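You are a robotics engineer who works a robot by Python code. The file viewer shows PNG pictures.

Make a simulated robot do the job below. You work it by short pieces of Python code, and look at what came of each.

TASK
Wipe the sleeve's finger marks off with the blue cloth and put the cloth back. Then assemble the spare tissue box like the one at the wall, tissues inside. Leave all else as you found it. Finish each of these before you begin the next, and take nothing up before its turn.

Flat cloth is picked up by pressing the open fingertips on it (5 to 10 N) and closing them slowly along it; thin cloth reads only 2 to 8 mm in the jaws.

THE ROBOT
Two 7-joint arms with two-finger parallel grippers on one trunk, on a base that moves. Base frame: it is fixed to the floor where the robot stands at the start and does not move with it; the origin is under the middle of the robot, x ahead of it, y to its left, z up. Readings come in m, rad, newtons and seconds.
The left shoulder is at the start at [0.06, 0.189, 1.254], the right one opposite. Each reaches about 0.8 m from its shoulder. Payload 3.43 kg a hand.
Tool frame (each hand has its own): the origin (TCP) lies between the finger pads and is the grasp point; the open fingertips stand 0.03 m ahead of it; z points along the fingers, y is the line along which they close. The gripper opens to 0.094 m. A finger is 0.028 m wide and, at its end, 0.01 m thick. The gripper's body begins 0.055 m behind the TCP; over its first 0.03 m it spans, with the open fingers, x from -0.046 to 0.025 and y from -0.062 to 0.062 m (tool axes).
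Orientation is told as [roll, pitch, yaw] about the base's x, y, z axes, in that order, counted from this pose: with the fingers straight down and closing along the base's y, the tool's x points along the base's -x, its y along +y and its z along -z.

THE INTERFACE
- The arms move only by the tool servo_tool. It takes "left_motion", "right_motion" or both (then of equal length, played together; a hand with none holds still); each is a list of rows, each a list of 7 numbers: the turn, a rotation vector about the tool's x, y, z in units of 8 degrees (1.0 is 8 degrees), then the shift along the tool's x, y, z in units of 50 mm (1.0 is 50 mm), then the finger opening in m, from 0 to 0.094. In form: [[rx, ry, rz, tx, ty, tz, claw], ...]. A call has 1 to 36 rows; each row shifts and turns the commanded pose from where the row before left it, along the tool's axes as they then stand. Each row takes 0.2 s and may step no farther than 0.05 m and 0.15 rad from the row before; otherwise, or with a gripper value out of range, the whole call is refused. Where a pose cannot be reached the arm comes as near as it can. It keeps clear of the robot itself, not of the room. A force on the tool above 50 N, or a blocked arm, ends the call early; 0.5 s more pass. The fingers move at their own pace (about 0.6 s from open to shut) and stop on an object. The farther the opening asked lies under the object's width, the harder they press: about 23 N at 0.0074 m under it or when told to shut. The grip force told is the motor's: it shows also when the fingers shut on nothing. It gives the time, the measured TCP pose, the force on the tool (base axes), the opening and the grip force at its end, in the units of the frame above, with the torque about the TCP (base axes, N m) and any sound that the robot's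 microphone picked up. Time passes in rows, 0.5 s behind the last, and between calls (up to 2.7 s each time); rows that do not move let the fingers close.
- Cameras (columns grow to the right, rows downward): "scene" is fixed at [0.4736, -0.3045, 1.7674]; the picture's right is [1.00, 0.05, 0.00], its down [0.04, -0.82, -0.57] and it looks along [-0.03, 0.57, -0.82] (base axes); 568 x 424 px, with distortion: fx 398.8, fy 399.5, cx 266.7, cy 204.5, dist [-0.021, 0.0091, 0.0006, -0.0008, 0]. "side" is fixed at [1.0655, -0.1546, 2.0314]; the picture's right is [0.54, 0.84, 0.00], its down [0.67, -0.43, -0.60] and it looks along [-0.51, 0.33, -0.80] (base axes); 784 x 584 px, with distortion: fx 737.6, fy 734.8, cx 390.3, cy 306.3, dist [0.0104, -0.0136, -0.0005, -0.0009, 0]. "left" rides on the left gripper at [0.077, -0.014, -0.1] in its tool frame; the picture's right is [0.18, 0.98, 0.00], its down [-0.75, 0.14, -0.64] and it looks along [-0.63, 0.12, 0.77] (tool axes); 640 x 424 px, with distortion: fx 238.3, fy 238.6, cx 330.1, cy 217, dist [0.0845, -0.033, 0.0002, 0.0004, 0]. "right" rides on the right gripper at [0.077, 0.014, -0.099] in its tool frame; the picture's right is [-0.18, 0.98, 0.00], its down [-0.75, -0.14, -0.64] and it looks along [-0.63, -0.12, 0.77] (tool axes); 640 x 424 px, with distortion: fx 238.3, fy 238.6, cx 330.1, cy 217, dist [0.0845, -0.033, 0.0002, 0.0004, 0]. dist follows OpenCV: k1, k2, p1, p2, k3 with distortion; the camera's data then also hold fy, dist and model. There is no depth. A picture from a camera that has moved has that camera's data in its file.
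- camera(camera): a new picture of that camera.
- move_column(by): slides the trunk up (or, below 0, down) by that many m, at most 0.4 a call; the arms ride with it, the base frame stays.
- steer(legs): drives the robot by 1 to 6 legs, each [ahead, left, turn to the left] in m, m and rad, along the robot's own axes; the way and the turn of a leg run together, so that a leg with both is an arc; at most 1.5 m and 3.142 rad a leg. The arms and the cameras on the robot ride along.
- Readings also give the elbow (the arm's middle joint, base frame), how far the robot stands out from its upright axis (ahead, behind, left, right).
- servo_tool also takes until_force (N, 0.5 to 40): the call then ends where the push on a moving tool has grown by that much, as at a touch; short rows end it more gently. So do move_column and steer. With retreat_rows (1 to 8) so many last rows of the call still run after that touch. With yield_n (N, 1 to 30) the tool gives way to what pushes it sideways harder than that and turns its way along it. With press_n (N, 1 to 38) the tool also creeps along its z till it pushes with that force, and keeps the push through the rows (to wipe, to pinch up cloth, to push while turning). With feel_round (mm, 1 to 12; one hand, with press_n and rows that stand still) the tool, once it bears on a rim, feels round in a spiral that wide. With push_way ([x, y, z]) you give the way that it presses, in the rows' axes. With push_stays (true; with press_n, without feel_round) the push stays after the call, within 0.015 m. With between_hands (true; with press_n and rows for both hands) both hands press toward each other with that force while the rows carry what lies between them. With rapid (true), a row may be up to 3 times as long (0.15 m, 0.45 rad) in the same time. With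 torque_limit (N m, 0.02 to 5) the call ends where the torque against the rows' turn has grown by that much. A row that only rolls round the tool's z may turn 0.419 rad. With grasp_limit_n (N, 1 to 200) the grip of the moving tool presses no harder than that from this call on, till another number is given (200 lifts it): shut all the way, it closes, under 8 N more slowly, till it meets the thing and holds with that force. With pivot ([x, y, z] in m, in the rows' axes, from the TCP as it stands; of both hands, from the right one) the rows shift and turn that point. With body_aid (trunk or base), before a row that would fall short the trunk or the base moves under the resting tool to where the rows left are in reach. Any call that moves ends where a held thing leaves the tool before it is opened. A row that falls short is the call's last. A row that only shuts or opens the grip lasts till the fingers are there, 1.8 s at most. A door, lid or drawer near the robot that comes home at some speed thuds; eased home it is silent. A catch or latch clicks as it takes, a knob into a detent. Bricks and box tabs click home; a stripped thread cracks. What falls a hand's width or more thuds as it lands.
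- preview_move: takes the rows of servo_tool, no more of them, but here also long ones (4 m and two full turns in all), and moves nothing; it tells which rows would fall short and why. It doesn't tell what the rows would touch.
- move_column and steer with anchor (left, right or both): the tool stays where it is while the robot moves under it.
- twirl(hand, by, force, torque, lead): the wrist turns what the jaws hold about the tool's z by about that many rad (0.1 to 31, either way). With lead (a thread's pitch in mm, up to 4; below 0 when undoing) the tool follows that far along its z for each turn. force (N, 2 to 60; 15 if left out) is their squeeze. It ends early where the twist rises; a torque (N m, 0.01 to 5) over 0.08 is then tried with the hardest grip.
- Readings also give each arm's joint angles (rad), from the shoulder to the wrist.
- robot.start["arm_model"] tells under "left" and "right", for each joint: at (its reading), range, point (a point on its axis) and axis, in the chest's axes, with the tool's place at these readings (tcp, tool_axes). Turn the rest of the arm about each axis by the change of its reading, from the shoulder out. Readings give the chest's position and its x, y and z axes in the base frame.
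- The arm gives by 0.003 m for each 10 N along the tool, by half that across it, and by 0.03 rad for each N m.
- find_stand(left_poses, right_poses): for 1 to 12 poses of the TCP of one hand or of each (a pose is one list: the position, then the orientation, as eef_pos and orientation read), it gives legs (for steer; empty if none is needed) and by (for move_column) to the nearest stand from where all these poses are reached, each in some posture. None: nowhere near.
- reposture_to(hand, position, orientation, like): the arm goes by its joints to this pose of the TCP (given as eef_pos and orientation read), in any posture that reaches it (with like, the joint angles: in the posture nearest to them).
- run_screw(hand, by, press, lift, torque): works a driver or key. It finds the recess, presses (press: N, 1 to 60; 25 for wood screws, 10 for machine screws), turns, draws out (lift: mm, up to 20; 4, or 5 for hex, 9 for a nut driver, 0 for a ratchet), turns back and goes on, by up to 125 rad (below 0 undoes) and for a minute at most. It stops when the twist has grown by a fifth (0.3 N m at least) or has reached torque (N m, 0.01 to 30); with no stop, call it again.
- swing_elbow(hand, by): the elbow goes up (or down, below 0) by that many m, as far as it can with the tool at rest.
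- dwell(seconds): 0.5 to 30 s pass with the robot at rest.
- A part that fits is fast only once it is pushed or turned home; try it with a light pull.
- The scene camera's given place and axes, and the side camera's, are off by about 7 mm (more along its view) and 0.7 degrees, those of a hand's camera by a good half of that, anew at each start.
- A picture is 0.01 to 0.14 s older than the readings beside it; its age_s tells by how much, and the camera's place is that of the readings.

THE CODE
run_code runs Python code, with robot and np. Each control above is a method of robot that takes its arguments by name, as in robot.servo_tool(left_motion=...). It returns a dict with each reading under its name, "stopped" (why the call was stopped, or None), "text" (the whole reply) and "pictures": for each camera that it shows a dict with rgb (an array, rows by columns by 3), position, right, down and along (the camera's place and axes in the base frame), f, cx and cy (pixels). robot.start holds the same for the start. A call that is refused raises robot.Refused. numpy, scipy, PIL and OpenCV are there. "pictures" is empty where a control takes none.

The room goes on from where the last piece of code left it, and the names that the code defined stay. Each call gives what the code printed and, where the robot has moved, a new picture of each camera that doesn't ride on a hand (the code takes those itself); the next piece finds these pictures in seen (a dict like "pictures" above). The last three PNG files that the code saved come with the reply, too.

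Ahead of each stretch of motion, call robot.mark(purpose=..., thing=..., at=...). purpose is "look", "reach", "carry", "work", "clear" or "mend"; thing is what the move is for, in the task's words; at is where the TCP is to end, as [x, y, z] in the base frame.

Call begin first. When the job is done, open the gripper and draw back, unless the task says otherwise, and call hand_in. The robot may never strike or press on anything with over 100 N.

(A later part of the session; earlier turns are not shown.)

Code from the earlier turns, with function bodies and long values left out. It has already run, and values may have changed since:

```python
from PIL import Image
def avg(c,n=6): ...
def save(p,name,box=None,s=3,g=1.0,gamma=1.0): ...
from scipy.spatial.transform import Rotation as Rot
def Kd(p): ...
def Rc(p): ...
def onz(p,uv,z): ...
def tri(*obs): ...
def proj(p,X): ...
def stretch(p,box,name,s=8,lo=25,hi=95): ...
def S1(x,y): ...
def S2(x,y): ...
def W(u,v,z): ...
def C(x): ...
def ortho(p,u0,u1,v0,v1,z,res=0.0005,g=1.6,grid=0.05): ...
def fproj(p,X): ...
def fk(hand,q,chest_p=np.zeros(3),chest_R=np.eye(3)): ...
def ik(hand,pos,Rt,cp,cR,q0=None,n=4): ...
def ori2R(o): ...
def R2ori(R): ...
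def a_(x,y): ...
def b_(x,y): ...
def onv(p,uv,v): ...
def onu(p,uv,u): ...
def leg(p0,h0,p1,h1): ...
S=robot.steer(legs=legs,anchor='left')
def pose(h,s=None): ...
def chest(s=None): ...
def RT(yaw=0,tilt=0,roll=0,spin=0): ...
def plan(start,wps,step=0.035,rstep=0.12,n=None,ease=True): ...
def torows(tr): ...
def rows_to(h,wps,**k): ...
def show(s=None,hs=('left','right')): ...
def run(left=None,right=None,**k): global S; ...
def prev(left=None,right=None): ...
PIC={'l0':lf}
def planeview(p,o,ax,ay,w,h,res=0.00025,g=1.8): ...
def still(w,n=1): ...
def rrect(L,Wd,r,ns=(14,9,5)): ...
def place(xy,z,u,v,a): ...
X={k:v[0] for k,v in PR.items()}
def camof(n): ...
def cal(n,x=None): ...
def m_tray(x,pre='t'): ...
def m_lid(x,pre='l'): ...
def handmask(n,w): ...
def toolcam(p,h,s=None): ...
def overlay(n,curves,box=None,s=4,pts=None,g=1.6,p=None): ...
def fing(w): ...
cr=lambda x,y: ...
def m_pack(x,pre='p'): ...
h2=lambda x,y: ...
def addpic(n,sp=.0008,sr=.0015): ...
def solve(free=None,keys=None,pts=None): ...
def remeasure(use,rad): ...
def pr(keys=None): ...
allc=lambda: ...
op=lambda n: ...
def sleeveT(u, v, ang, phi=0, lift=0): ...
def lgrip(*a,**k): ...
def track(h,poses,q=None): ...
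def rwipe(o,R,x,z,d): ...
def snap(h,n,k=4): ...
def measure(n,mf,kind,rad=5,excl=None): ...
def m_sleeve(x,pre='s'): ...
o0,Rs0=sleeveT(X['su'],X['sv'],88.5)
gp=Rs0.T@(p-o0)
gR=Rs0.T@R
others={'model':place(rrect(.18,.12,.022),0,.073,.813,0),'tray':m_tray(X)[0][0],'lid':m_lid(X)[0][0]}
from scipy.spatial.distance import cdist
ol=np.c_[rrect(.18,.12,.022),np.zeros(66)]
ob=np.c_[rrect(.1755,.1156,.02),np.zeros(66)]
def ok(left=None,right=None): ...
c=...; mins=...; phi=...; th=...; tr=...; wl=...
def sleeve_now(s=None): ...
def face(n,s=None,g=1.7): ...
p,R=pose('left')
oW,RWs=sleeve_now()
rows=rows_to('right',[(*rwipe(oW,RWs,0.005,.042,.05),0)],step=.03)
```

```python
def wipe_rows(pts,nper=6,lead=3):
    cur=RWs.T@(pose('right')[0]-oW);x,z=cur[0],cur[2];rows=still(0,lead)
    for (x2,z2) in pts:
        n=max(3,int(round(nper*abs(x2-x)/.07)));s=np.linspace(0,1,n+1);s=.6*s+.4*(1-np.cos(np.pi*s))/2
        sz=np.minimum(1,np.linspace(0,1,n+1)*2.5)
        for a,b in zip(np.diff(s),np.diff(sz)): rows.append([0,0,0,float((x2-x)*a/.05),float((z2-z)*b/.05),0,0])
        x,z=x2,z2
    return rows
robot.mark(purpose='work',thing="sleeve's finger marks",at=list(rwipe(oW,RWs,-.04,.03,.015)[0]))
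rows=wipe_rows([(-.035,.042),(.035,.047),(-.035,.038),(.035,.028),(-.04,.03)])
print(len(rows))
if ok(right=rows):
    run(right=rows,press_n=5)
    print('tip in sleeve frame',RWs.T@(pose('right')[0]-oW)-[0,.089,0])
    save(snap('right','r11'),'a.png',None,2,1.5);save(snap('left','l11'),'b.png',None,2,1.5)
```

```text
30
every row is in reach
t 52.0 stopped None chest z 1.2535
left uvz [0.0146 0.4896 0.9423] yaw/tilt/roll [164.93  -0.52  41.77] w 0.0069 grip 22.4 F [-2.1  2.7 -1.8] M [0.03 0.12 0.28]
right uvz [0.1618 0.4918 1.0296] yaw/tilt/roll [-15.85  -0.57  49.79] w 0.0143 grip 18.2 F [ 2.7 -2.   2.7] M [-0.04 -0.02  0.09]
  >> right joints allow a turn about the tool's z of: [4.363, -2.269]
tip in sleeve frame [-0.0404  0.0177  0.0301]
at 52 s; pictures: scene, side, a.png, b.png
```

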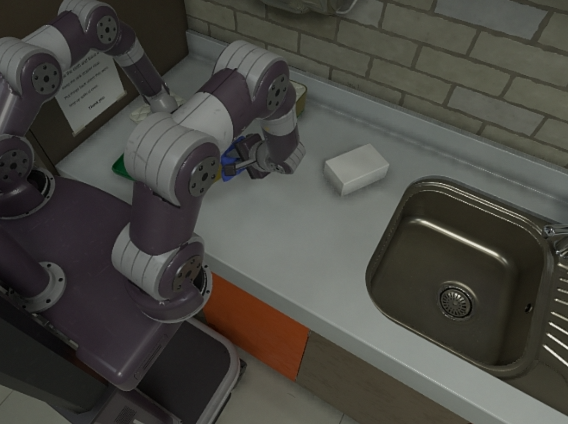

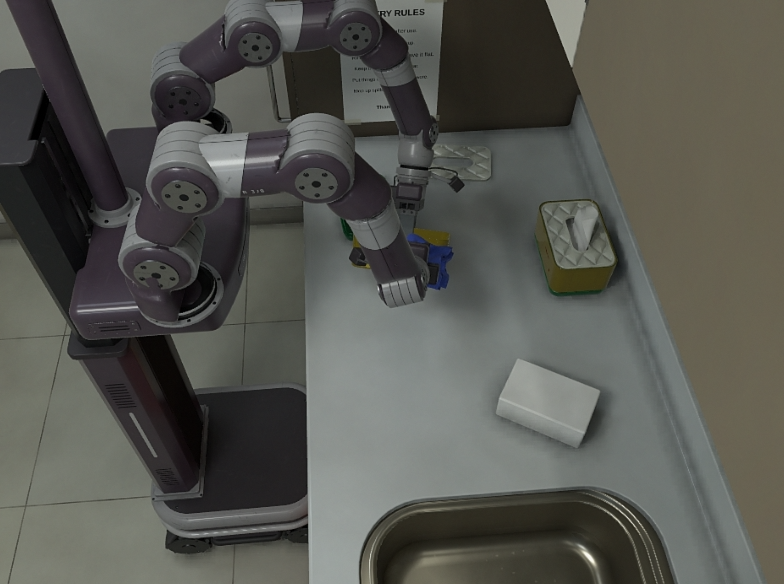

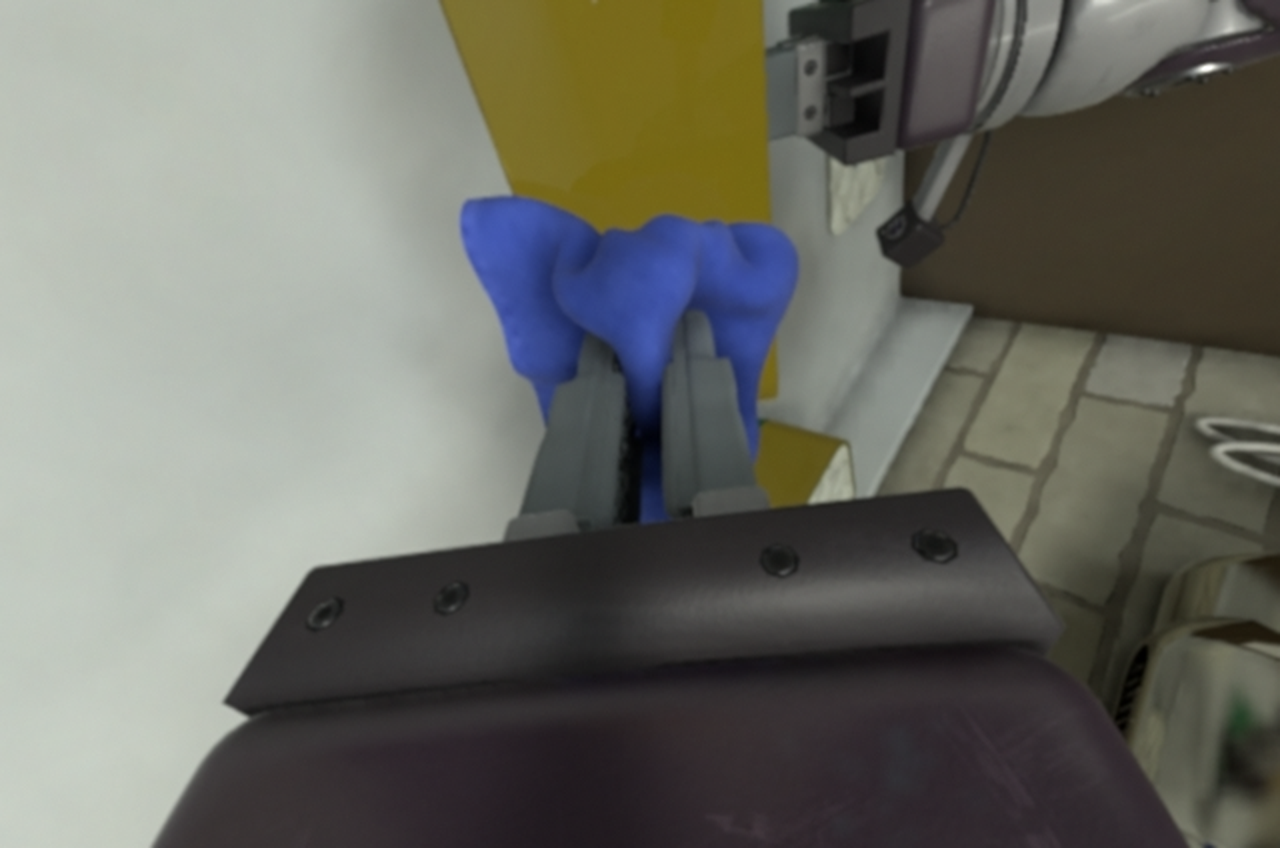

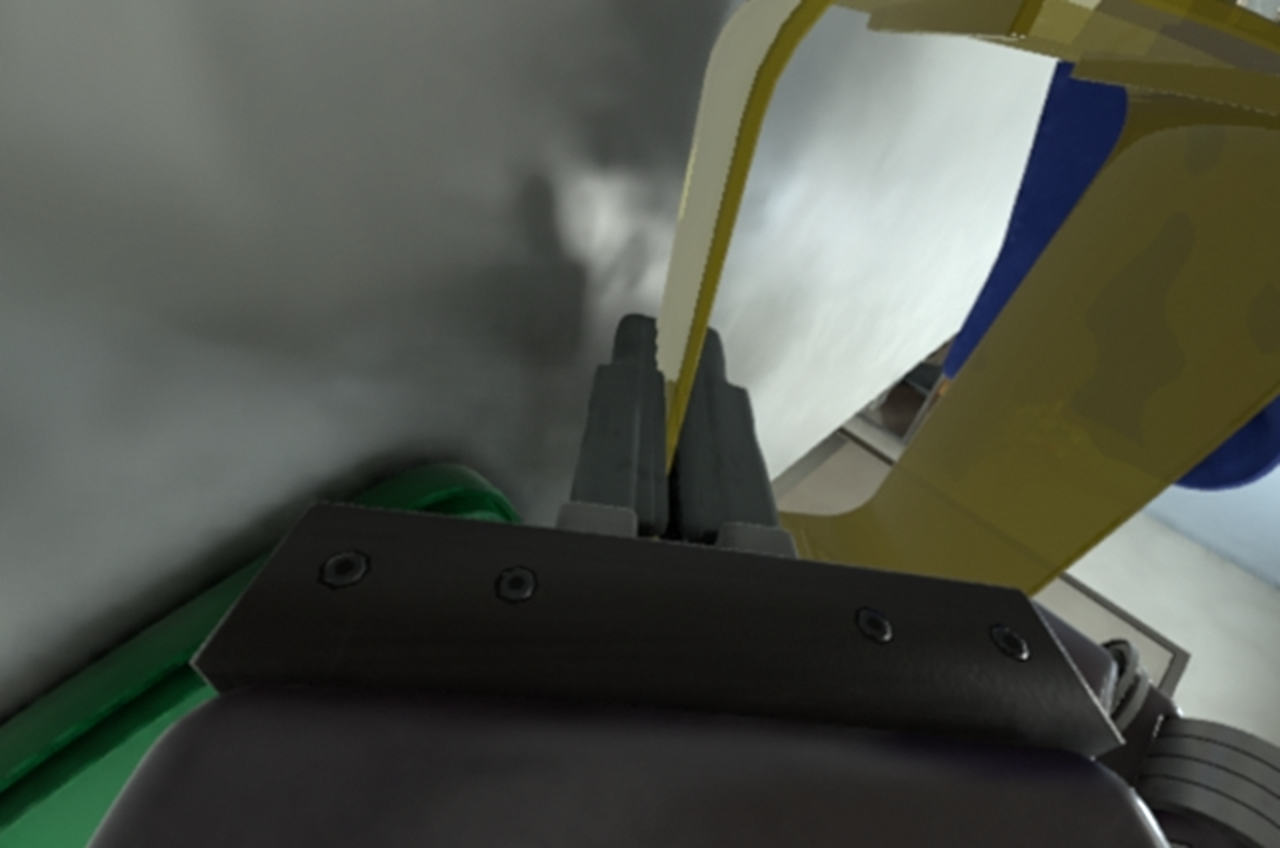

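```python
robot.mark(purpose='work',thing="sleeve's finger marks",at=list(rwipe(oW,RWs,.048,.036,.015)[0]))
rows=wipe_rows([(.02,.034),(-.04,.045),(.048,.036)],lead=0)
if ok(right=rows):
    run(right=rows,press_n=5)
    save(snap('right','r12'),'a.png',(180,0,460,220),5,1.6)
    rows=rows_to('right',[(*rwipe(oW,RWs,.06,.03,.07),0),(W(.31,.385,1.075),RT(-14,0,38),0)],step=.03)
    if ok(right=rows):
        robot.mark(purpose='carry',thing='blue cloth',at=list(W(.618,.323,.945)))
        run(right=rows)
        snap('right','r13',8);snap('side','sd13');snap('scene','sc13')
        Image.fromarray(np.vstack([face('r13'),face('sd13')])).save('b.png')
        save(PIC['r13'],'c.png',(300,0,520,260),4,1.6)
```

```text
every row is in reach
t 56.1 stopped None chest z 1.2535
left uvz [0.0145 0.4882 0.94  ] yaw/tilt/roll [164.01  -0.34  42.  ] w 0.0069 grip 22.8 F [-2.2 -0.2  0.2] M [-0.04  0.06 -0.16]
right uvz [0.1329 0.4081 1.0355] yaw/tilt/roll [-16.14  -0.11  49.73] w 0.0143 grip 18.0 F [3.6 0.8 4. ] M [ 0.06  0.02 -0.02]
  >> right joints allow a turn about the tool's z of: [4.712, -1.92]
every row is in reach
t 58.2 stopped None chest z 1.2535
left uvz [0.0156 0.4881 0.9412] yaw/tilt/roll [164.19  -0.29  41.83] w 0.0068 grip 23.1 F [-0.5  0.1  0. ] M [-0.04  0.05  0.01]
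right uvz [0.3126 0.3867 1.0747] yaw/tilt/roll [-13.79  -0.4   38.33] w 0.0138 grip 17.9 F [-0.2  0.1  0.2] M [ 0.03  0.06 -0.02]
  >> right joints allow a turn about the tool's z of: [4.189, -2.094]
at 58 s; pictures: scene, side, a.png, b.png, c.png
```

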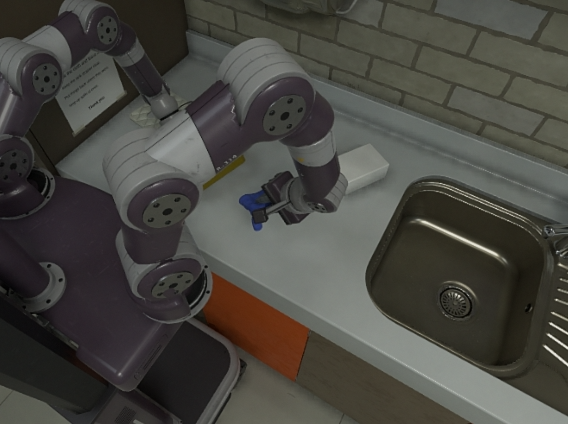

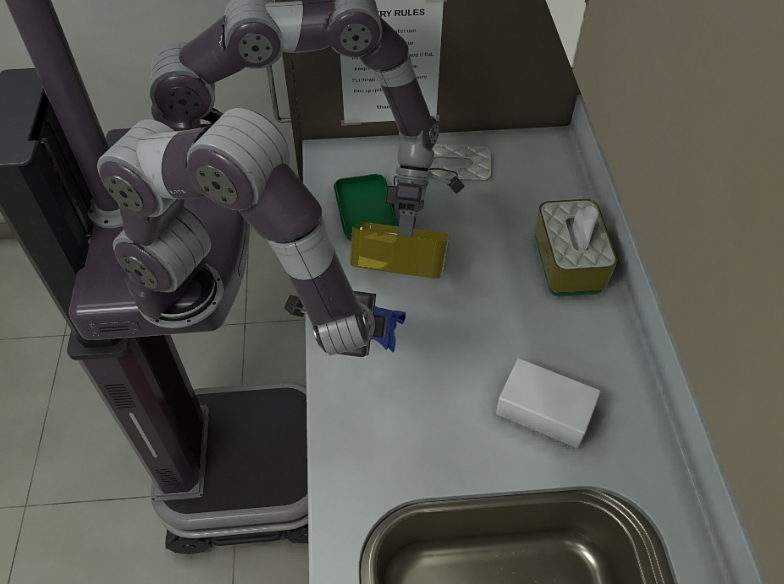

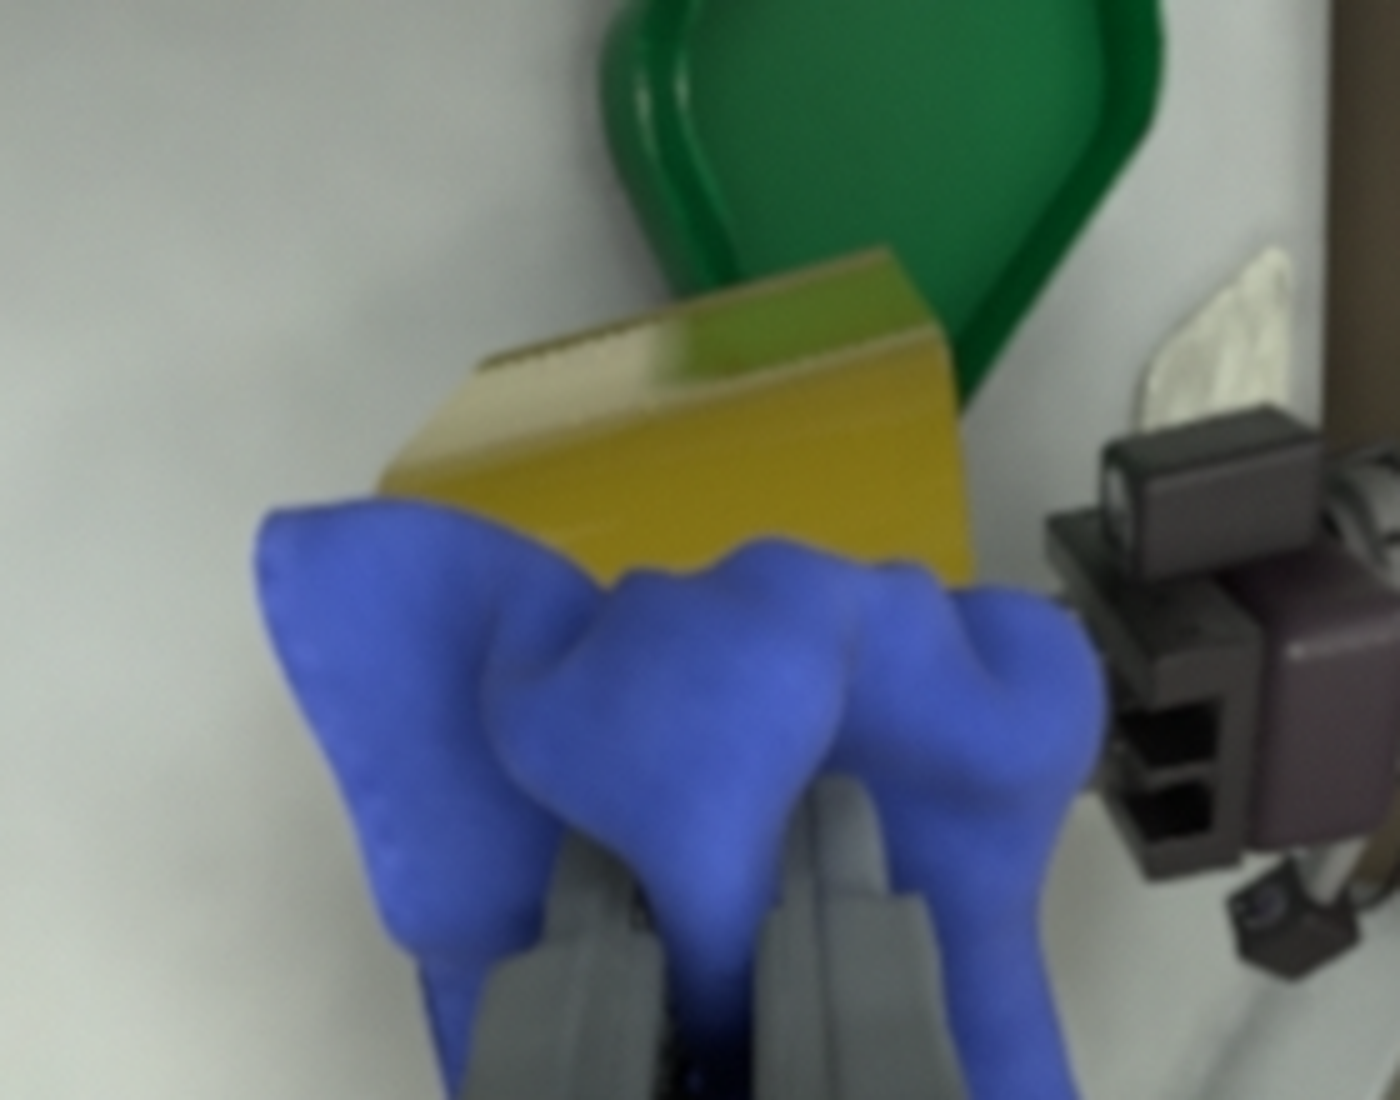

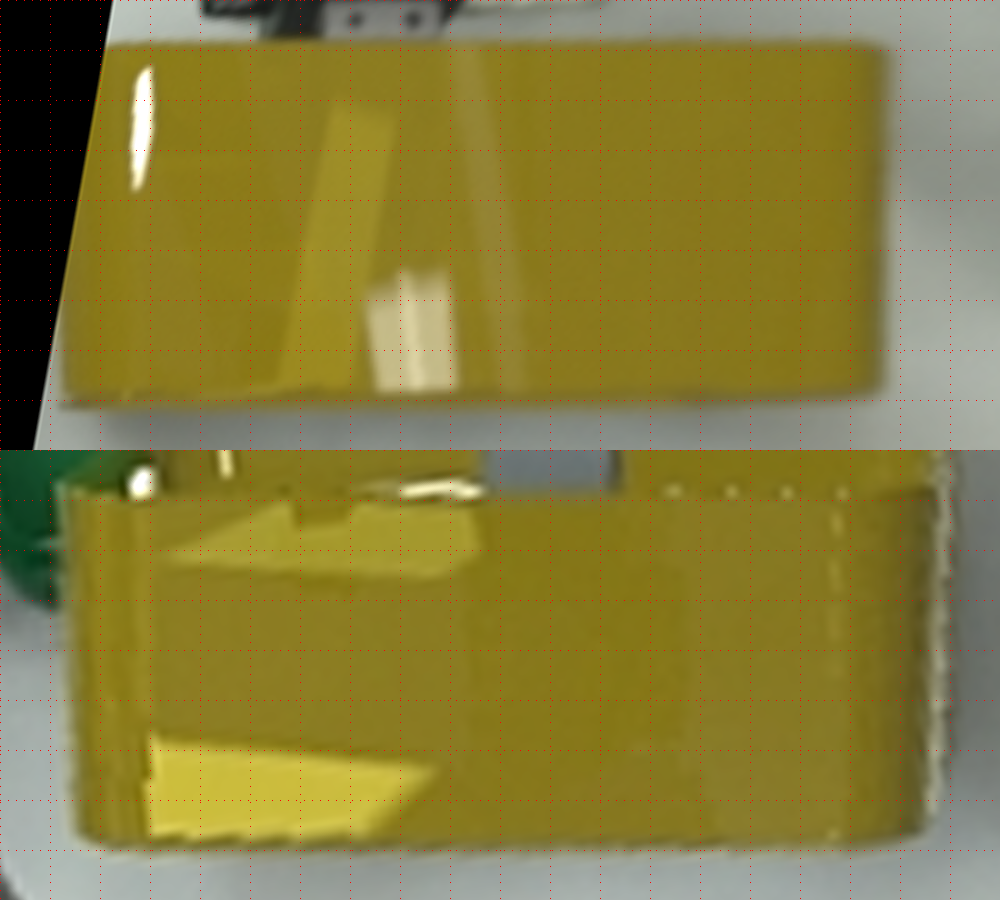

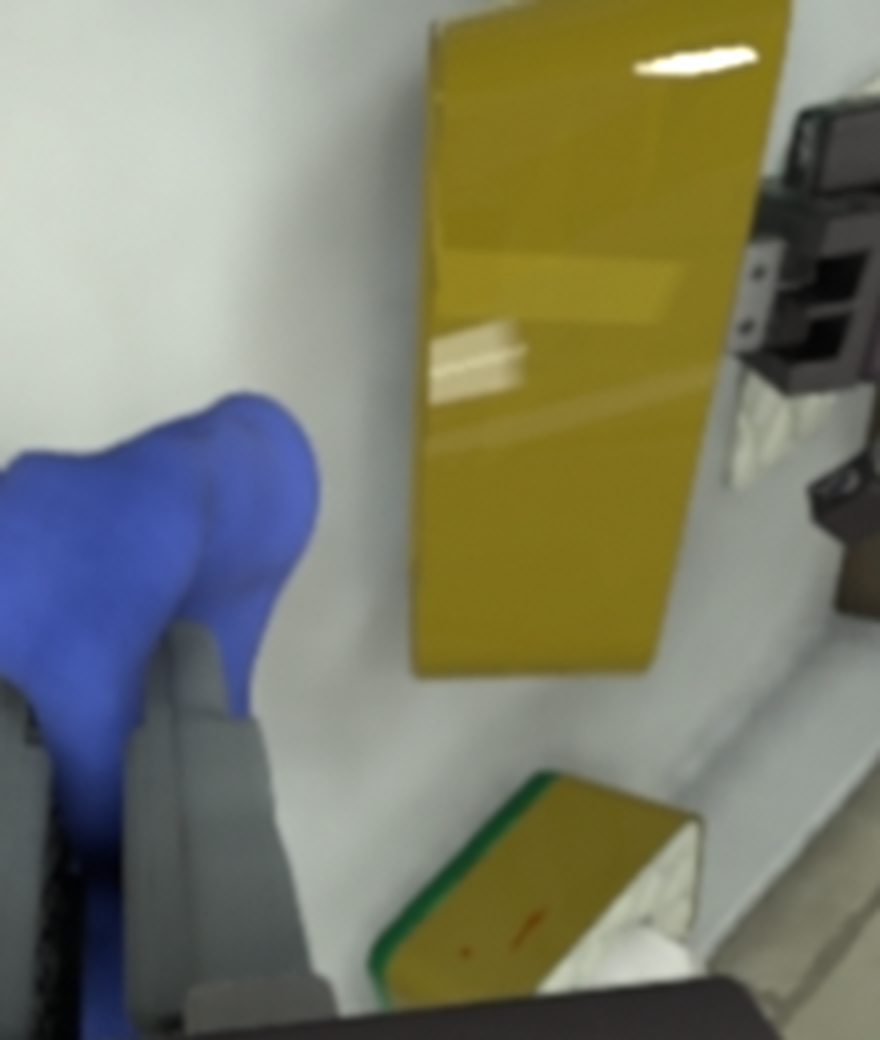

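```python
o,R=sleeve_now();print(C(o+R@[0,-.058,0]),C(sleeveT(*c,88.5+th)[0]+sleeveT(*c,88.5+th)[1]@[0,-.058,0]))
rr=rows_to('right',[(W(.57,.335,1.03),RT(-6.5,0,4),0),(W(.618,.323,.992),RT(-5.5),0)],step=.03)
rl=rows_to('left',[(*lgrip(*c,88.5+th,ph,l_),0) for ph,l_ in[(32,.0),(22,.001),(11,.001),(0,.0005)]],n=len(rr))
if ok(rl,rr):
    robot.mark(purpose='carry',thing='blue cloth',at=list(W(.618,.323,.945)))
    run(rl,rr)
    save(snap('right','r14'),'a.png',None,2,1.5);save(snap('left','l14'),'b.png',None,2,1.5)
```

```text
[0.0493 0.4798 0.8998] [0.0491 0.4805 0.9014]
every row is in reach
t 62.3 stopped None chest z 1.2532
left uvz [0.048  0.4801 0.9559] yaw/tilt/roll [164.7   -0.4    3.44] w 0.0069 grip 22.7 F [-0.2  0.4 -0.7] M [-0.    0.07 -0.02]
right uvz [0.6156 0.3239 0.9962] yaw/tilt/roll [-5.36  0.11 -0.4 ] w 0.0135 grip 16.6 F [0.4 0.7 0.2] M [ 0.01  0.14 -0.03]
  >> left joints allow a turn about the tool's z of: [5.934, 0.0]
  >> right joints allow a turn about the tool's z of: [3.84, -2.094]
at 62 s; pictures: scene, side, a.png, b.png
```

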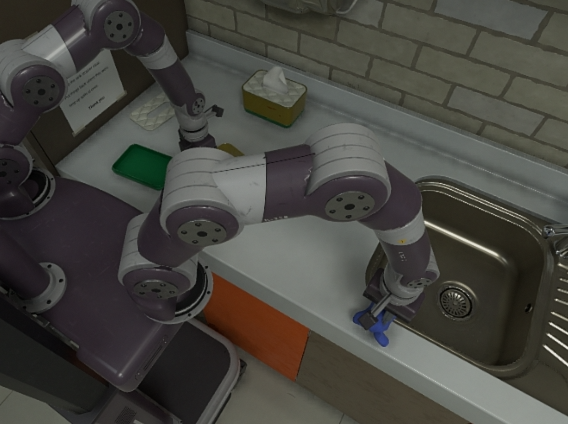

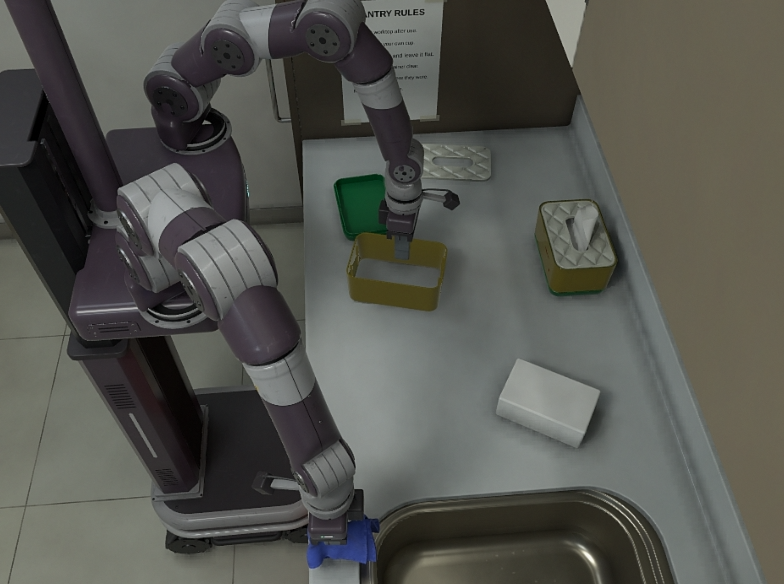

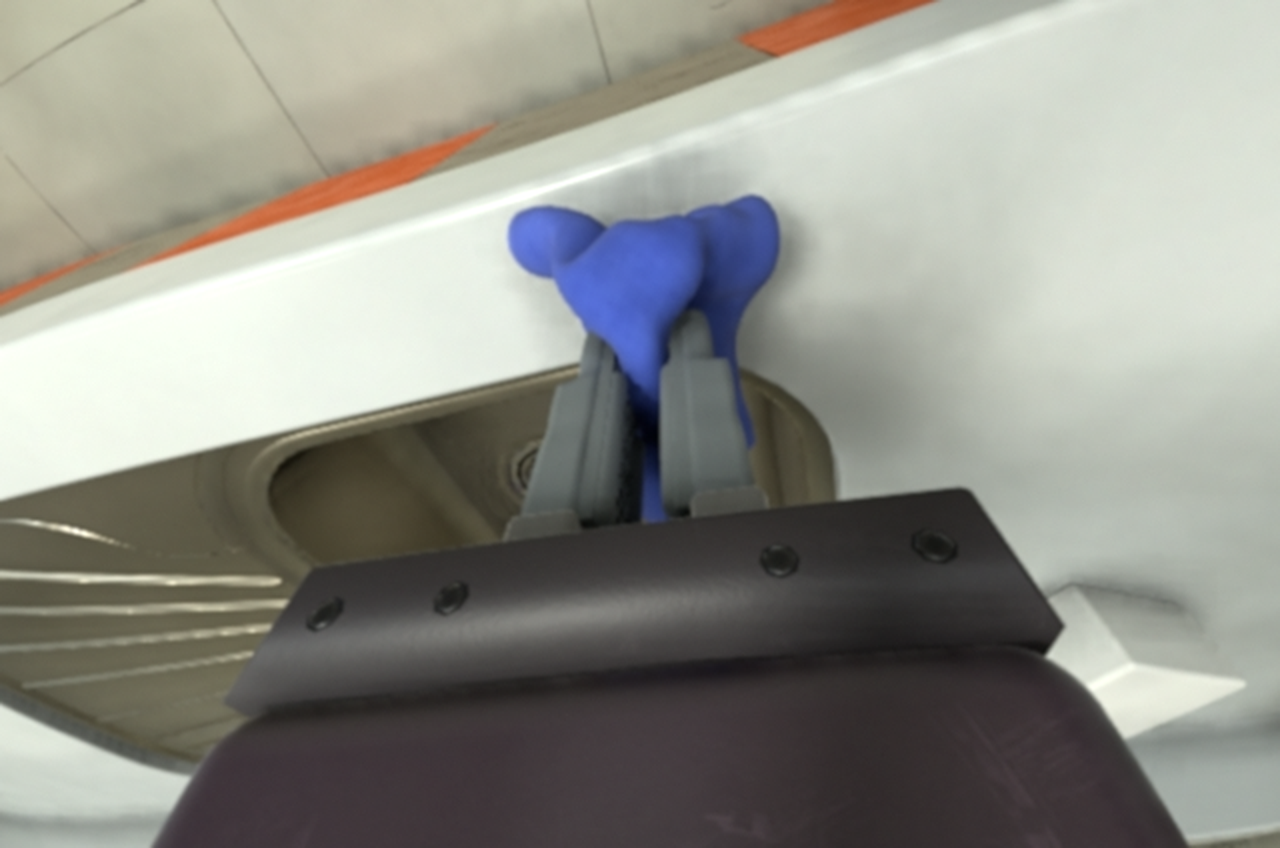

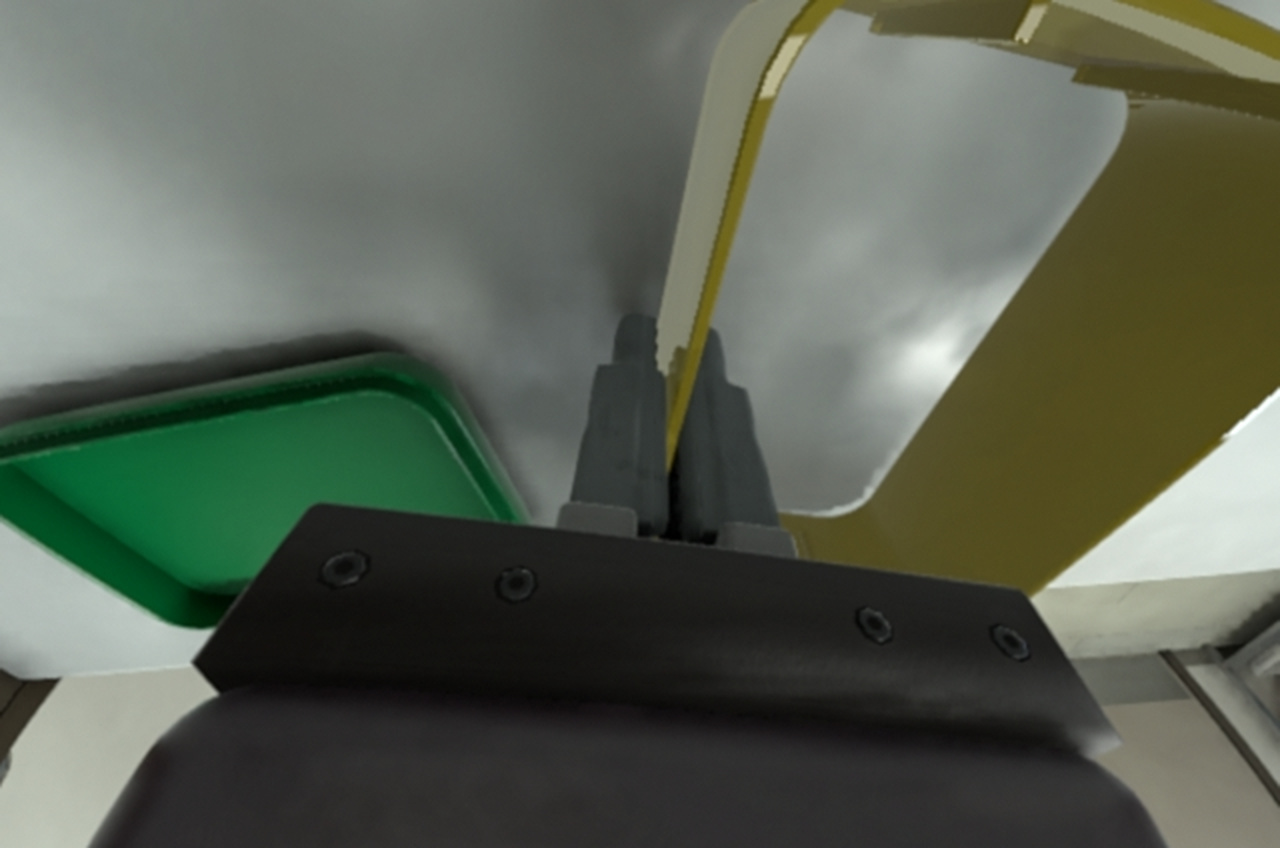

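```python
def fresh():
    global S
    r=robot.camera(camera='scene')
    if 'left_eef_pos' in r: S=r
    else: print('no readings',r.keys())
    return S
fresh();show()
robot.mark(purpose='carry',thing='blue cloth',at=list(W(.618,.322,.943)))
rr=rows_to('right',[(W(.618,.322,.96),RT(-5.5),0)],step=.008)
run(left=[still(w)[0] for w in np.linspace(0.0,0.032,len(rr))],right=rr)
fresh()
run(right=rows_to('right',[(W(.618,.322,.939),RT(-5.5),0)],step=.003,ease=False),until_force=6)
save(snap('right','r15'),'a.png',None,2,1.5);snap('left','l15');
```

```text
no readings dict_keys(['stopped', 'text', 'taken', 'pictures'])
t 62.3 stopped None chest z 1.2532
left uvz [0.048  0.4801 0.9559] yaw/tilt/roll [164.7   -0.4    3.44] w 0.0069 grip 22.7 F [-0.2  0.4 -0.7] M [-0.    0.07 -0.02]
right uvz [0.6156 0.3239 0.9962] yaw/tilt/roll [-5.36  0.11 -0.4 ] w 0.0135 grip 16.6 F [0.4 0.7 0.2] M [ 0.01  0.14 -0.03]
  >> left joints allow a turn about the tool's z of: [5.934, 0.0]
  >> right joints allow a turn about the tool's z of: [3.84, -2.094]
t 64.3 stopped None chest z 1.2532
left uvz [0.0484 0.4801 0.9563] yaw/tilt/roll [164.3   -0.23   3.32] w 0.0322 grip 0.1 F [-1.2  0.1  0.2] M [0.   0.01 0.04]
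right uvz [0.6175 0.3214 0.9564] yaw/tilt/roll [-5.82 -0.06 -0.06] w 0.0135 grip 16.5 F [0.1 0.3 1.1] M [ 0.01  0.14 -0.02]
  >> left joints allow a turn about the tool's z of: [5.934, 0.0]
  >> right joints allow a turn about the tool's z of: [3.84, -2.094]
no readings dict_keys(['stopped', 'text', 'taken', 'pictures'])
t 66.1 stopped stopped in row 6 (right hand): the force on the tool changed by as much as was asked; the commanded pose now lies on the row's line, as far along as the tool got chest z 1.2531
left uvz [0.0486 0.4801 0.9563] yaw/tilt/roll [164.3   -0.23   3.32] w 0.0322 grip 0.0 F [-0.9  1.2 -0.3] M [-0.    0.02  0.  ]
right uvz [0.6202 0.3222 0.9485] yaw/tilt/roll [-5.36 -0.    0.11] w 0.0134 grip 16.3 F [ 0.  -0.2  4.3] M [-0.03  0.1  -0.01]
  >> right joints allow a turn about the tool's z of: [3.84, -2.094]
  >> stopped in row 6 (right hand): the force on the tool changed by as much as was asked; the commanded pose now lies on the row's line, as far along as the tool got
at 66 s; pictures: scene, side, a.png
```

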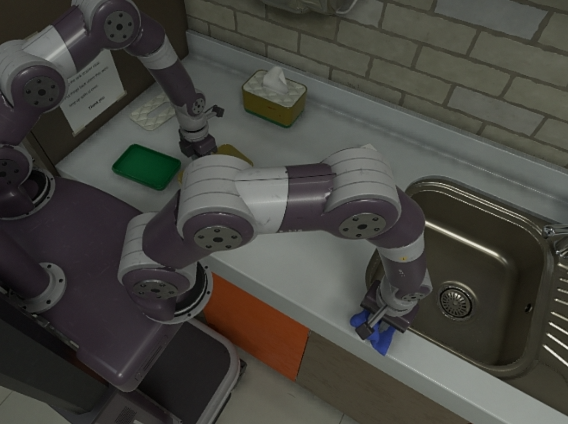

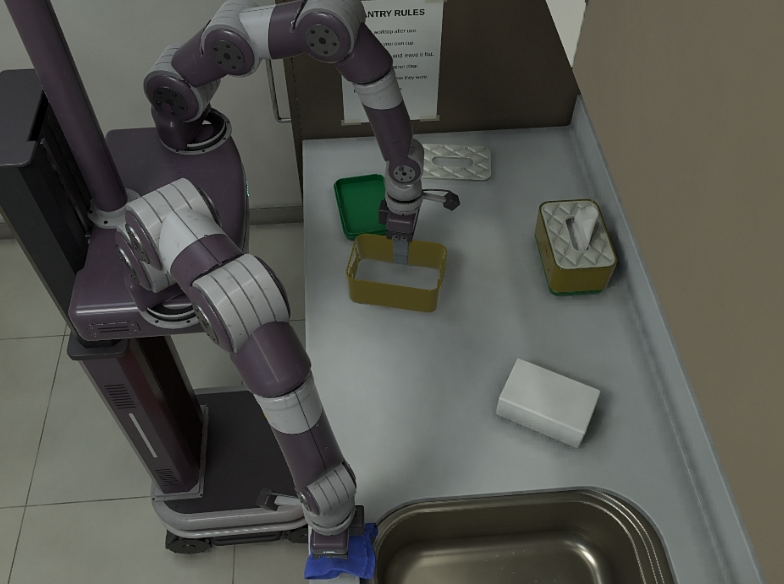

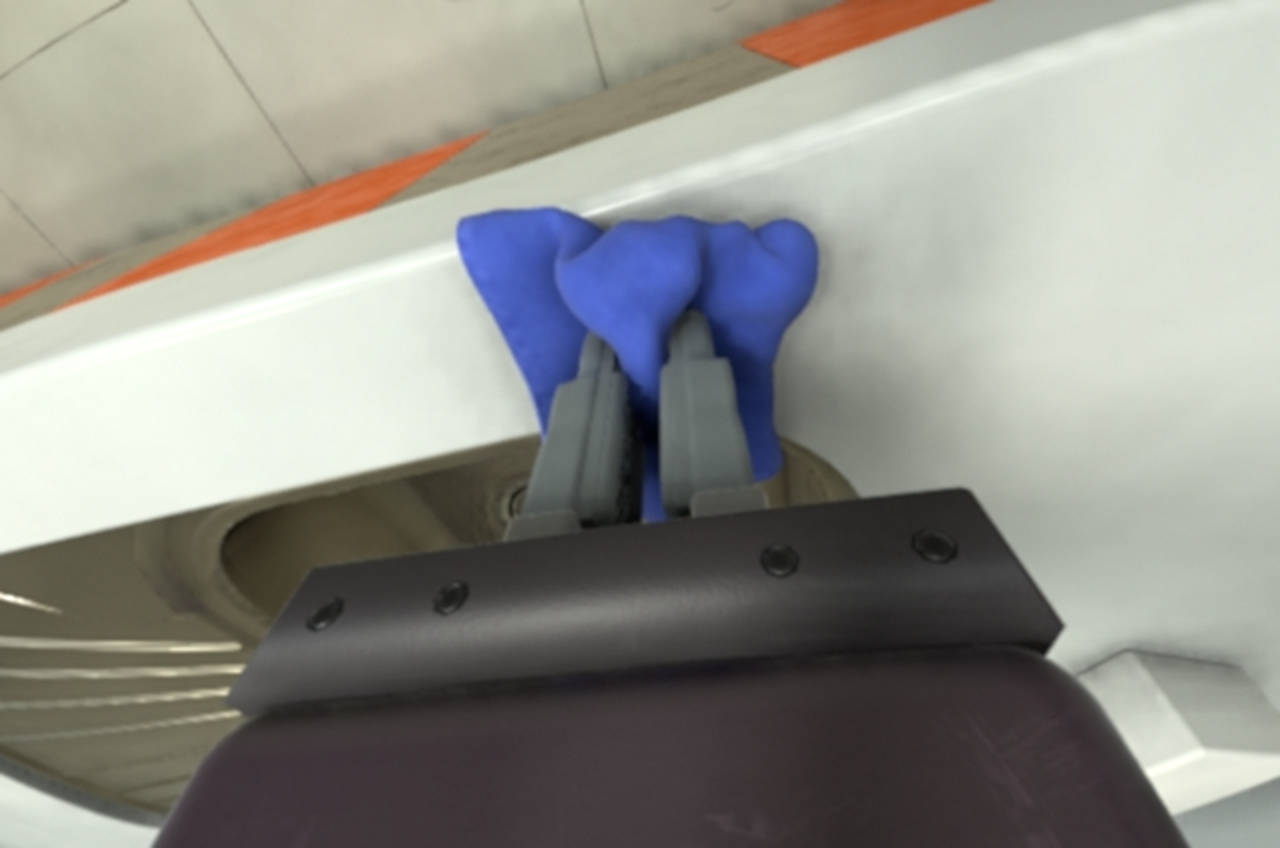

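```python
robot.mark(purpose='clear',thing='blue cloth',at=list(W(.619,.322,.941)))
ws=np.r_[.018,.023,.027,.031,np.linspace(.036,.086,10)]
run(right=[[0,0,0,0,0,(.001/.05 if i<4 else 0),float(w)] for i,w in enumerate(ws)],press_n=5)
save(snap('right','r16'),'a.png',None,2,1.5)
```

```text
t 69.9 stopped None chest z 1.2532
left uvz [0.0485 0.4799 0.9564] yaw/tilt/roll [164.3   -0.23   3.32] w 0.0322 grip 0.0 F [-0.  -0.1  0. ] M [-0.02 -0.01  0.01]
right uvz [0.6201 0.3221 0.9423] yaw/tilt/roll [-5.19  0.06 -0.  ] w 0.0852 grip 0.1 F [ 1.9 -0.9  4.3] M [-0.01  0.08 -0.01]
  >> left_mean force: [-0.14, -0.13, 0.1]
  >> right_mean force: [0.55, -0.57, 4.04]
  >> right joints allow a turn about the tool's z of: [3.84, -2.094]
at 70 s; pictures: scene, side, a.png
```

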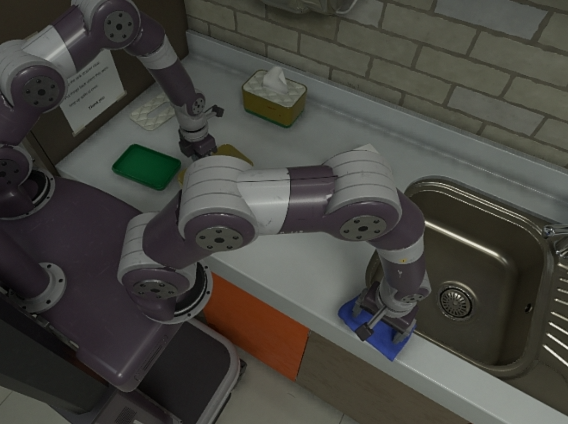

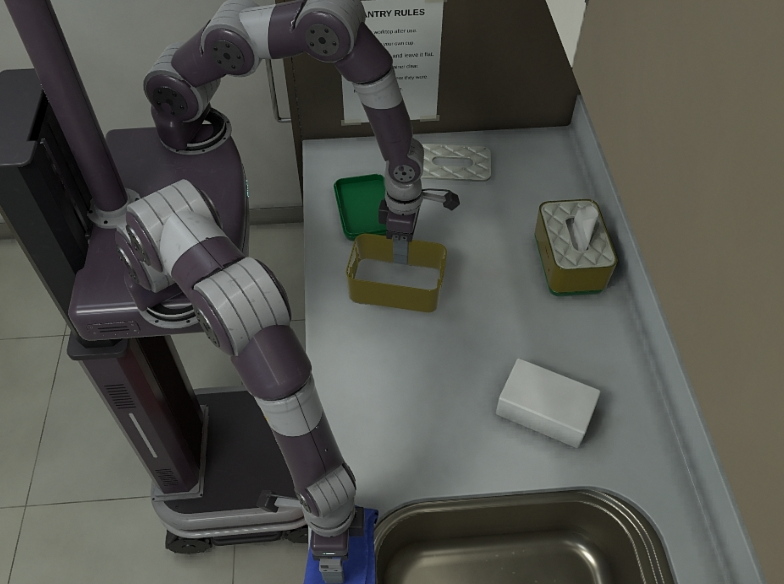

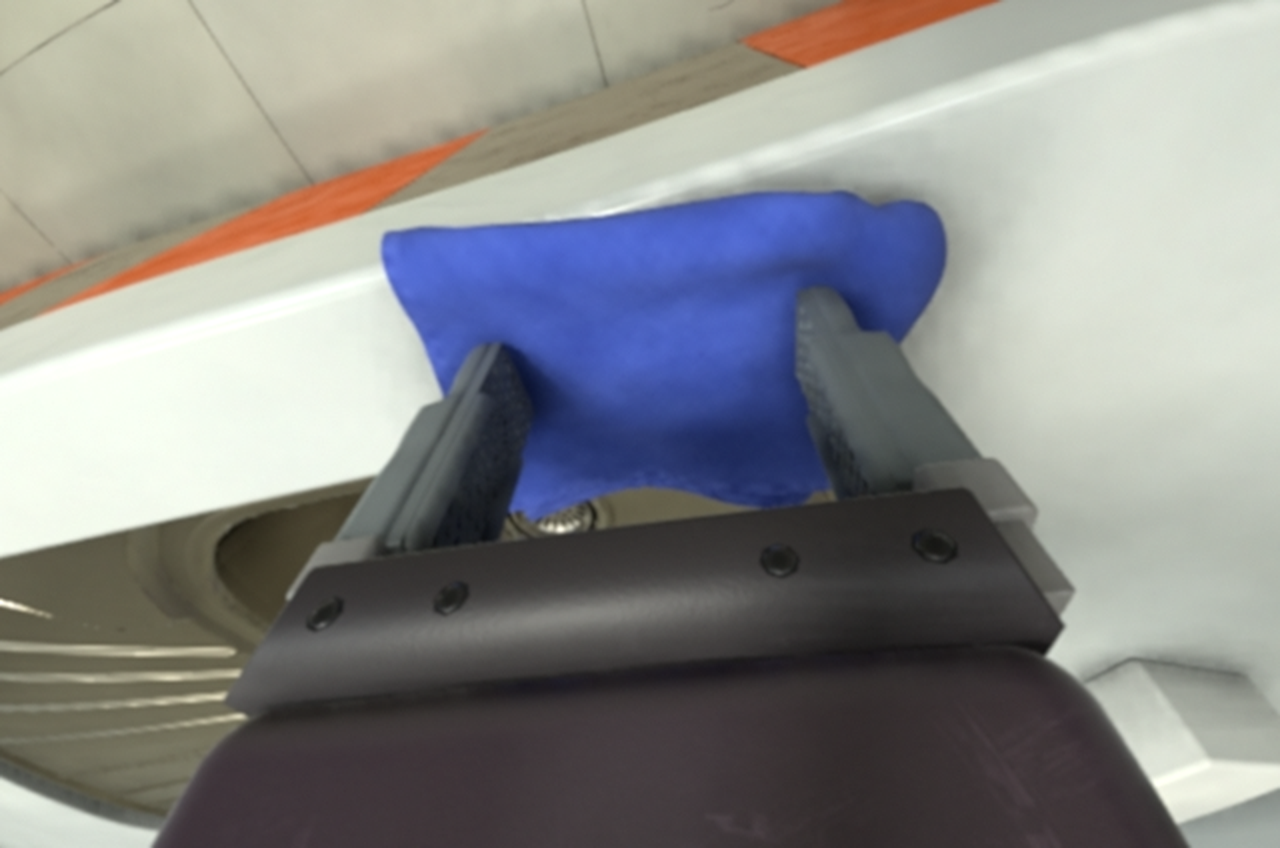

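```python
pl,Rl=pose('left');prr,Rr=pose('right')
Rp=RT(np.degrees(X['pa'])-90,14)
ppk=W(X['pu'],X['pv'],0.942)-Rp[:,2]*0.015
rl=rows_to('left',[(pl+[0,0,.062],Rl,.032),(W(.0,.465,1.07),RT(125),.04),(W(-.11,.435,1.09),RT(70),.06)],step=.035,rstep=.135)
rr=rows_to('right',[(prr+[0,0,.05],Rr,.086),(W(.48,.55,1.04),RT(-22,10),.094),(ppk-Rp[:,2]*.065,Rp,.094)],n=len(rl))
print(len(rl))
if ok(rl,rr):
    robot.mark(purpose='reach',thing='tissues',at=list(ppk))
    run(rl,rr)
    snap('left','l17');snap('right','r17');snap('side','sd17');snap('scene','sc17')
    Image.fromarray(overlay('l17',m_tray(X)[0],None,2)).save('a.png');Image.fromarray(overlay('r17',m_pack(X)[0],None,2,g=1.3)).save('b.png')
    Image.fromarray(np.hstack([ortho(cal(n),0.48,0.76,0.22,0.44,0.912,0.0004,1.4,0.02) for n in('sc0','sc17')])).save('c.png')
```

```text
19
left hand would fall short: row 3 (row 3: joint 7 at its end (1 is at the shoulder); short by 0.017 m and 0.0 rad; another posture of the arm reaches the last pose; with body_aid the robot looks for a place from which the rows are in reach)
at 70 s; pictures: scene, side
```

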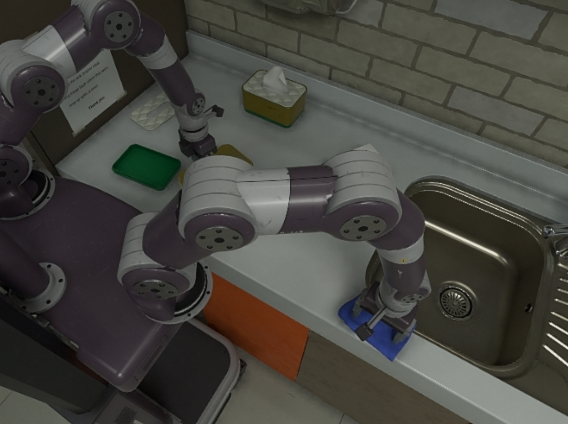

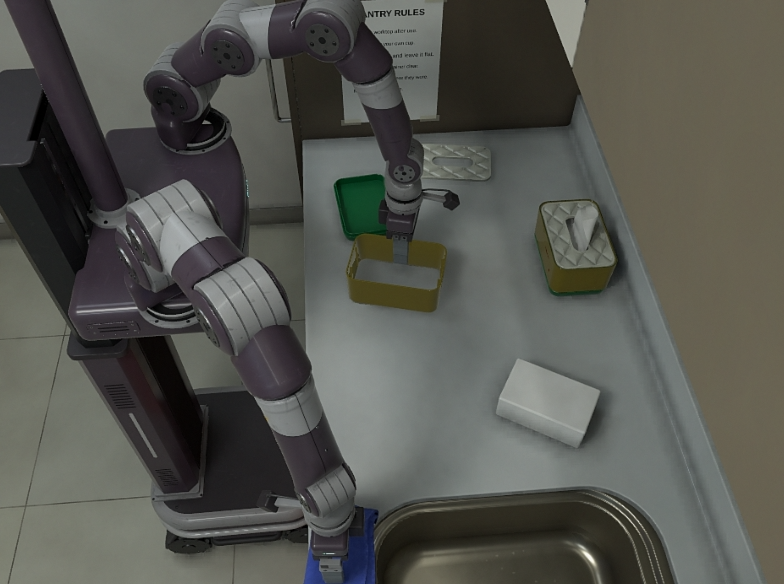

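```python
rl=rows_to('left',[(pl+[0,0,.062],RT(152,0,1.5),.034),(W(.01,.47,1.07),RT(122),.04),(W(-.09,.44,1.09),RT(70),.06)],step=.03,rstep=.135)
rr=rows_to('right',[(prr+[0,0,.05],Rr,.086),(W(.48,.55,1.04),RT(-22,10),.094),(ppk-Rp[:,2]*.065,Rp,.094)],n=len(rl))
print(len(rl))
if ok(rl,rr):
    robot.mark(purpose='reach',thing='tissues',at=list(ppk))
    run(rl,rr)
    snap('left','l17');snap('right','r17');snap('side','sd17');snap('scene','sc17')
    Image.fromarray(overlay('l17',m_tray(X)[0],None,2)).save('a.png');Image.fromarray(overlay('r17',m_pack(X)[0],None,2,g=1.3)).save('b.png')
    Image.fromarray(np.hstack([ortho(cal(n),0.48,0.76,0.22,0.44,0.912,0.0004,1.4,0.02) for n in('sc0','sc17')])).save('c.png')
```

```text
17
every row is in reach
t 73.9 stopped None chest z 1.2535
left uvz [-0.0909  0.4394  1.0897] yaw/tilt/roll [70.15  0.11 -0.17] w 0.0594 grip 0.1 F [ 1.1 -0.1  0.8] M [0.   0.04 0.02]
right uvz [0.3964 0.6757 1.0187] yaw/tilt/roll [-31.32  14.09   0.06] w 0.0923 grip 0.1 F [ 0.2 -1.2  0.4] M [0.   0.   0.02]
  >> left joints allow a turn about the tool's z of: [4.189, -1.745]
  >> right joints allow a turn about the tool's z of: [2.443, -3.491]
at 74 s; pictures: scene, side, a.png, b.png, c.png
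```

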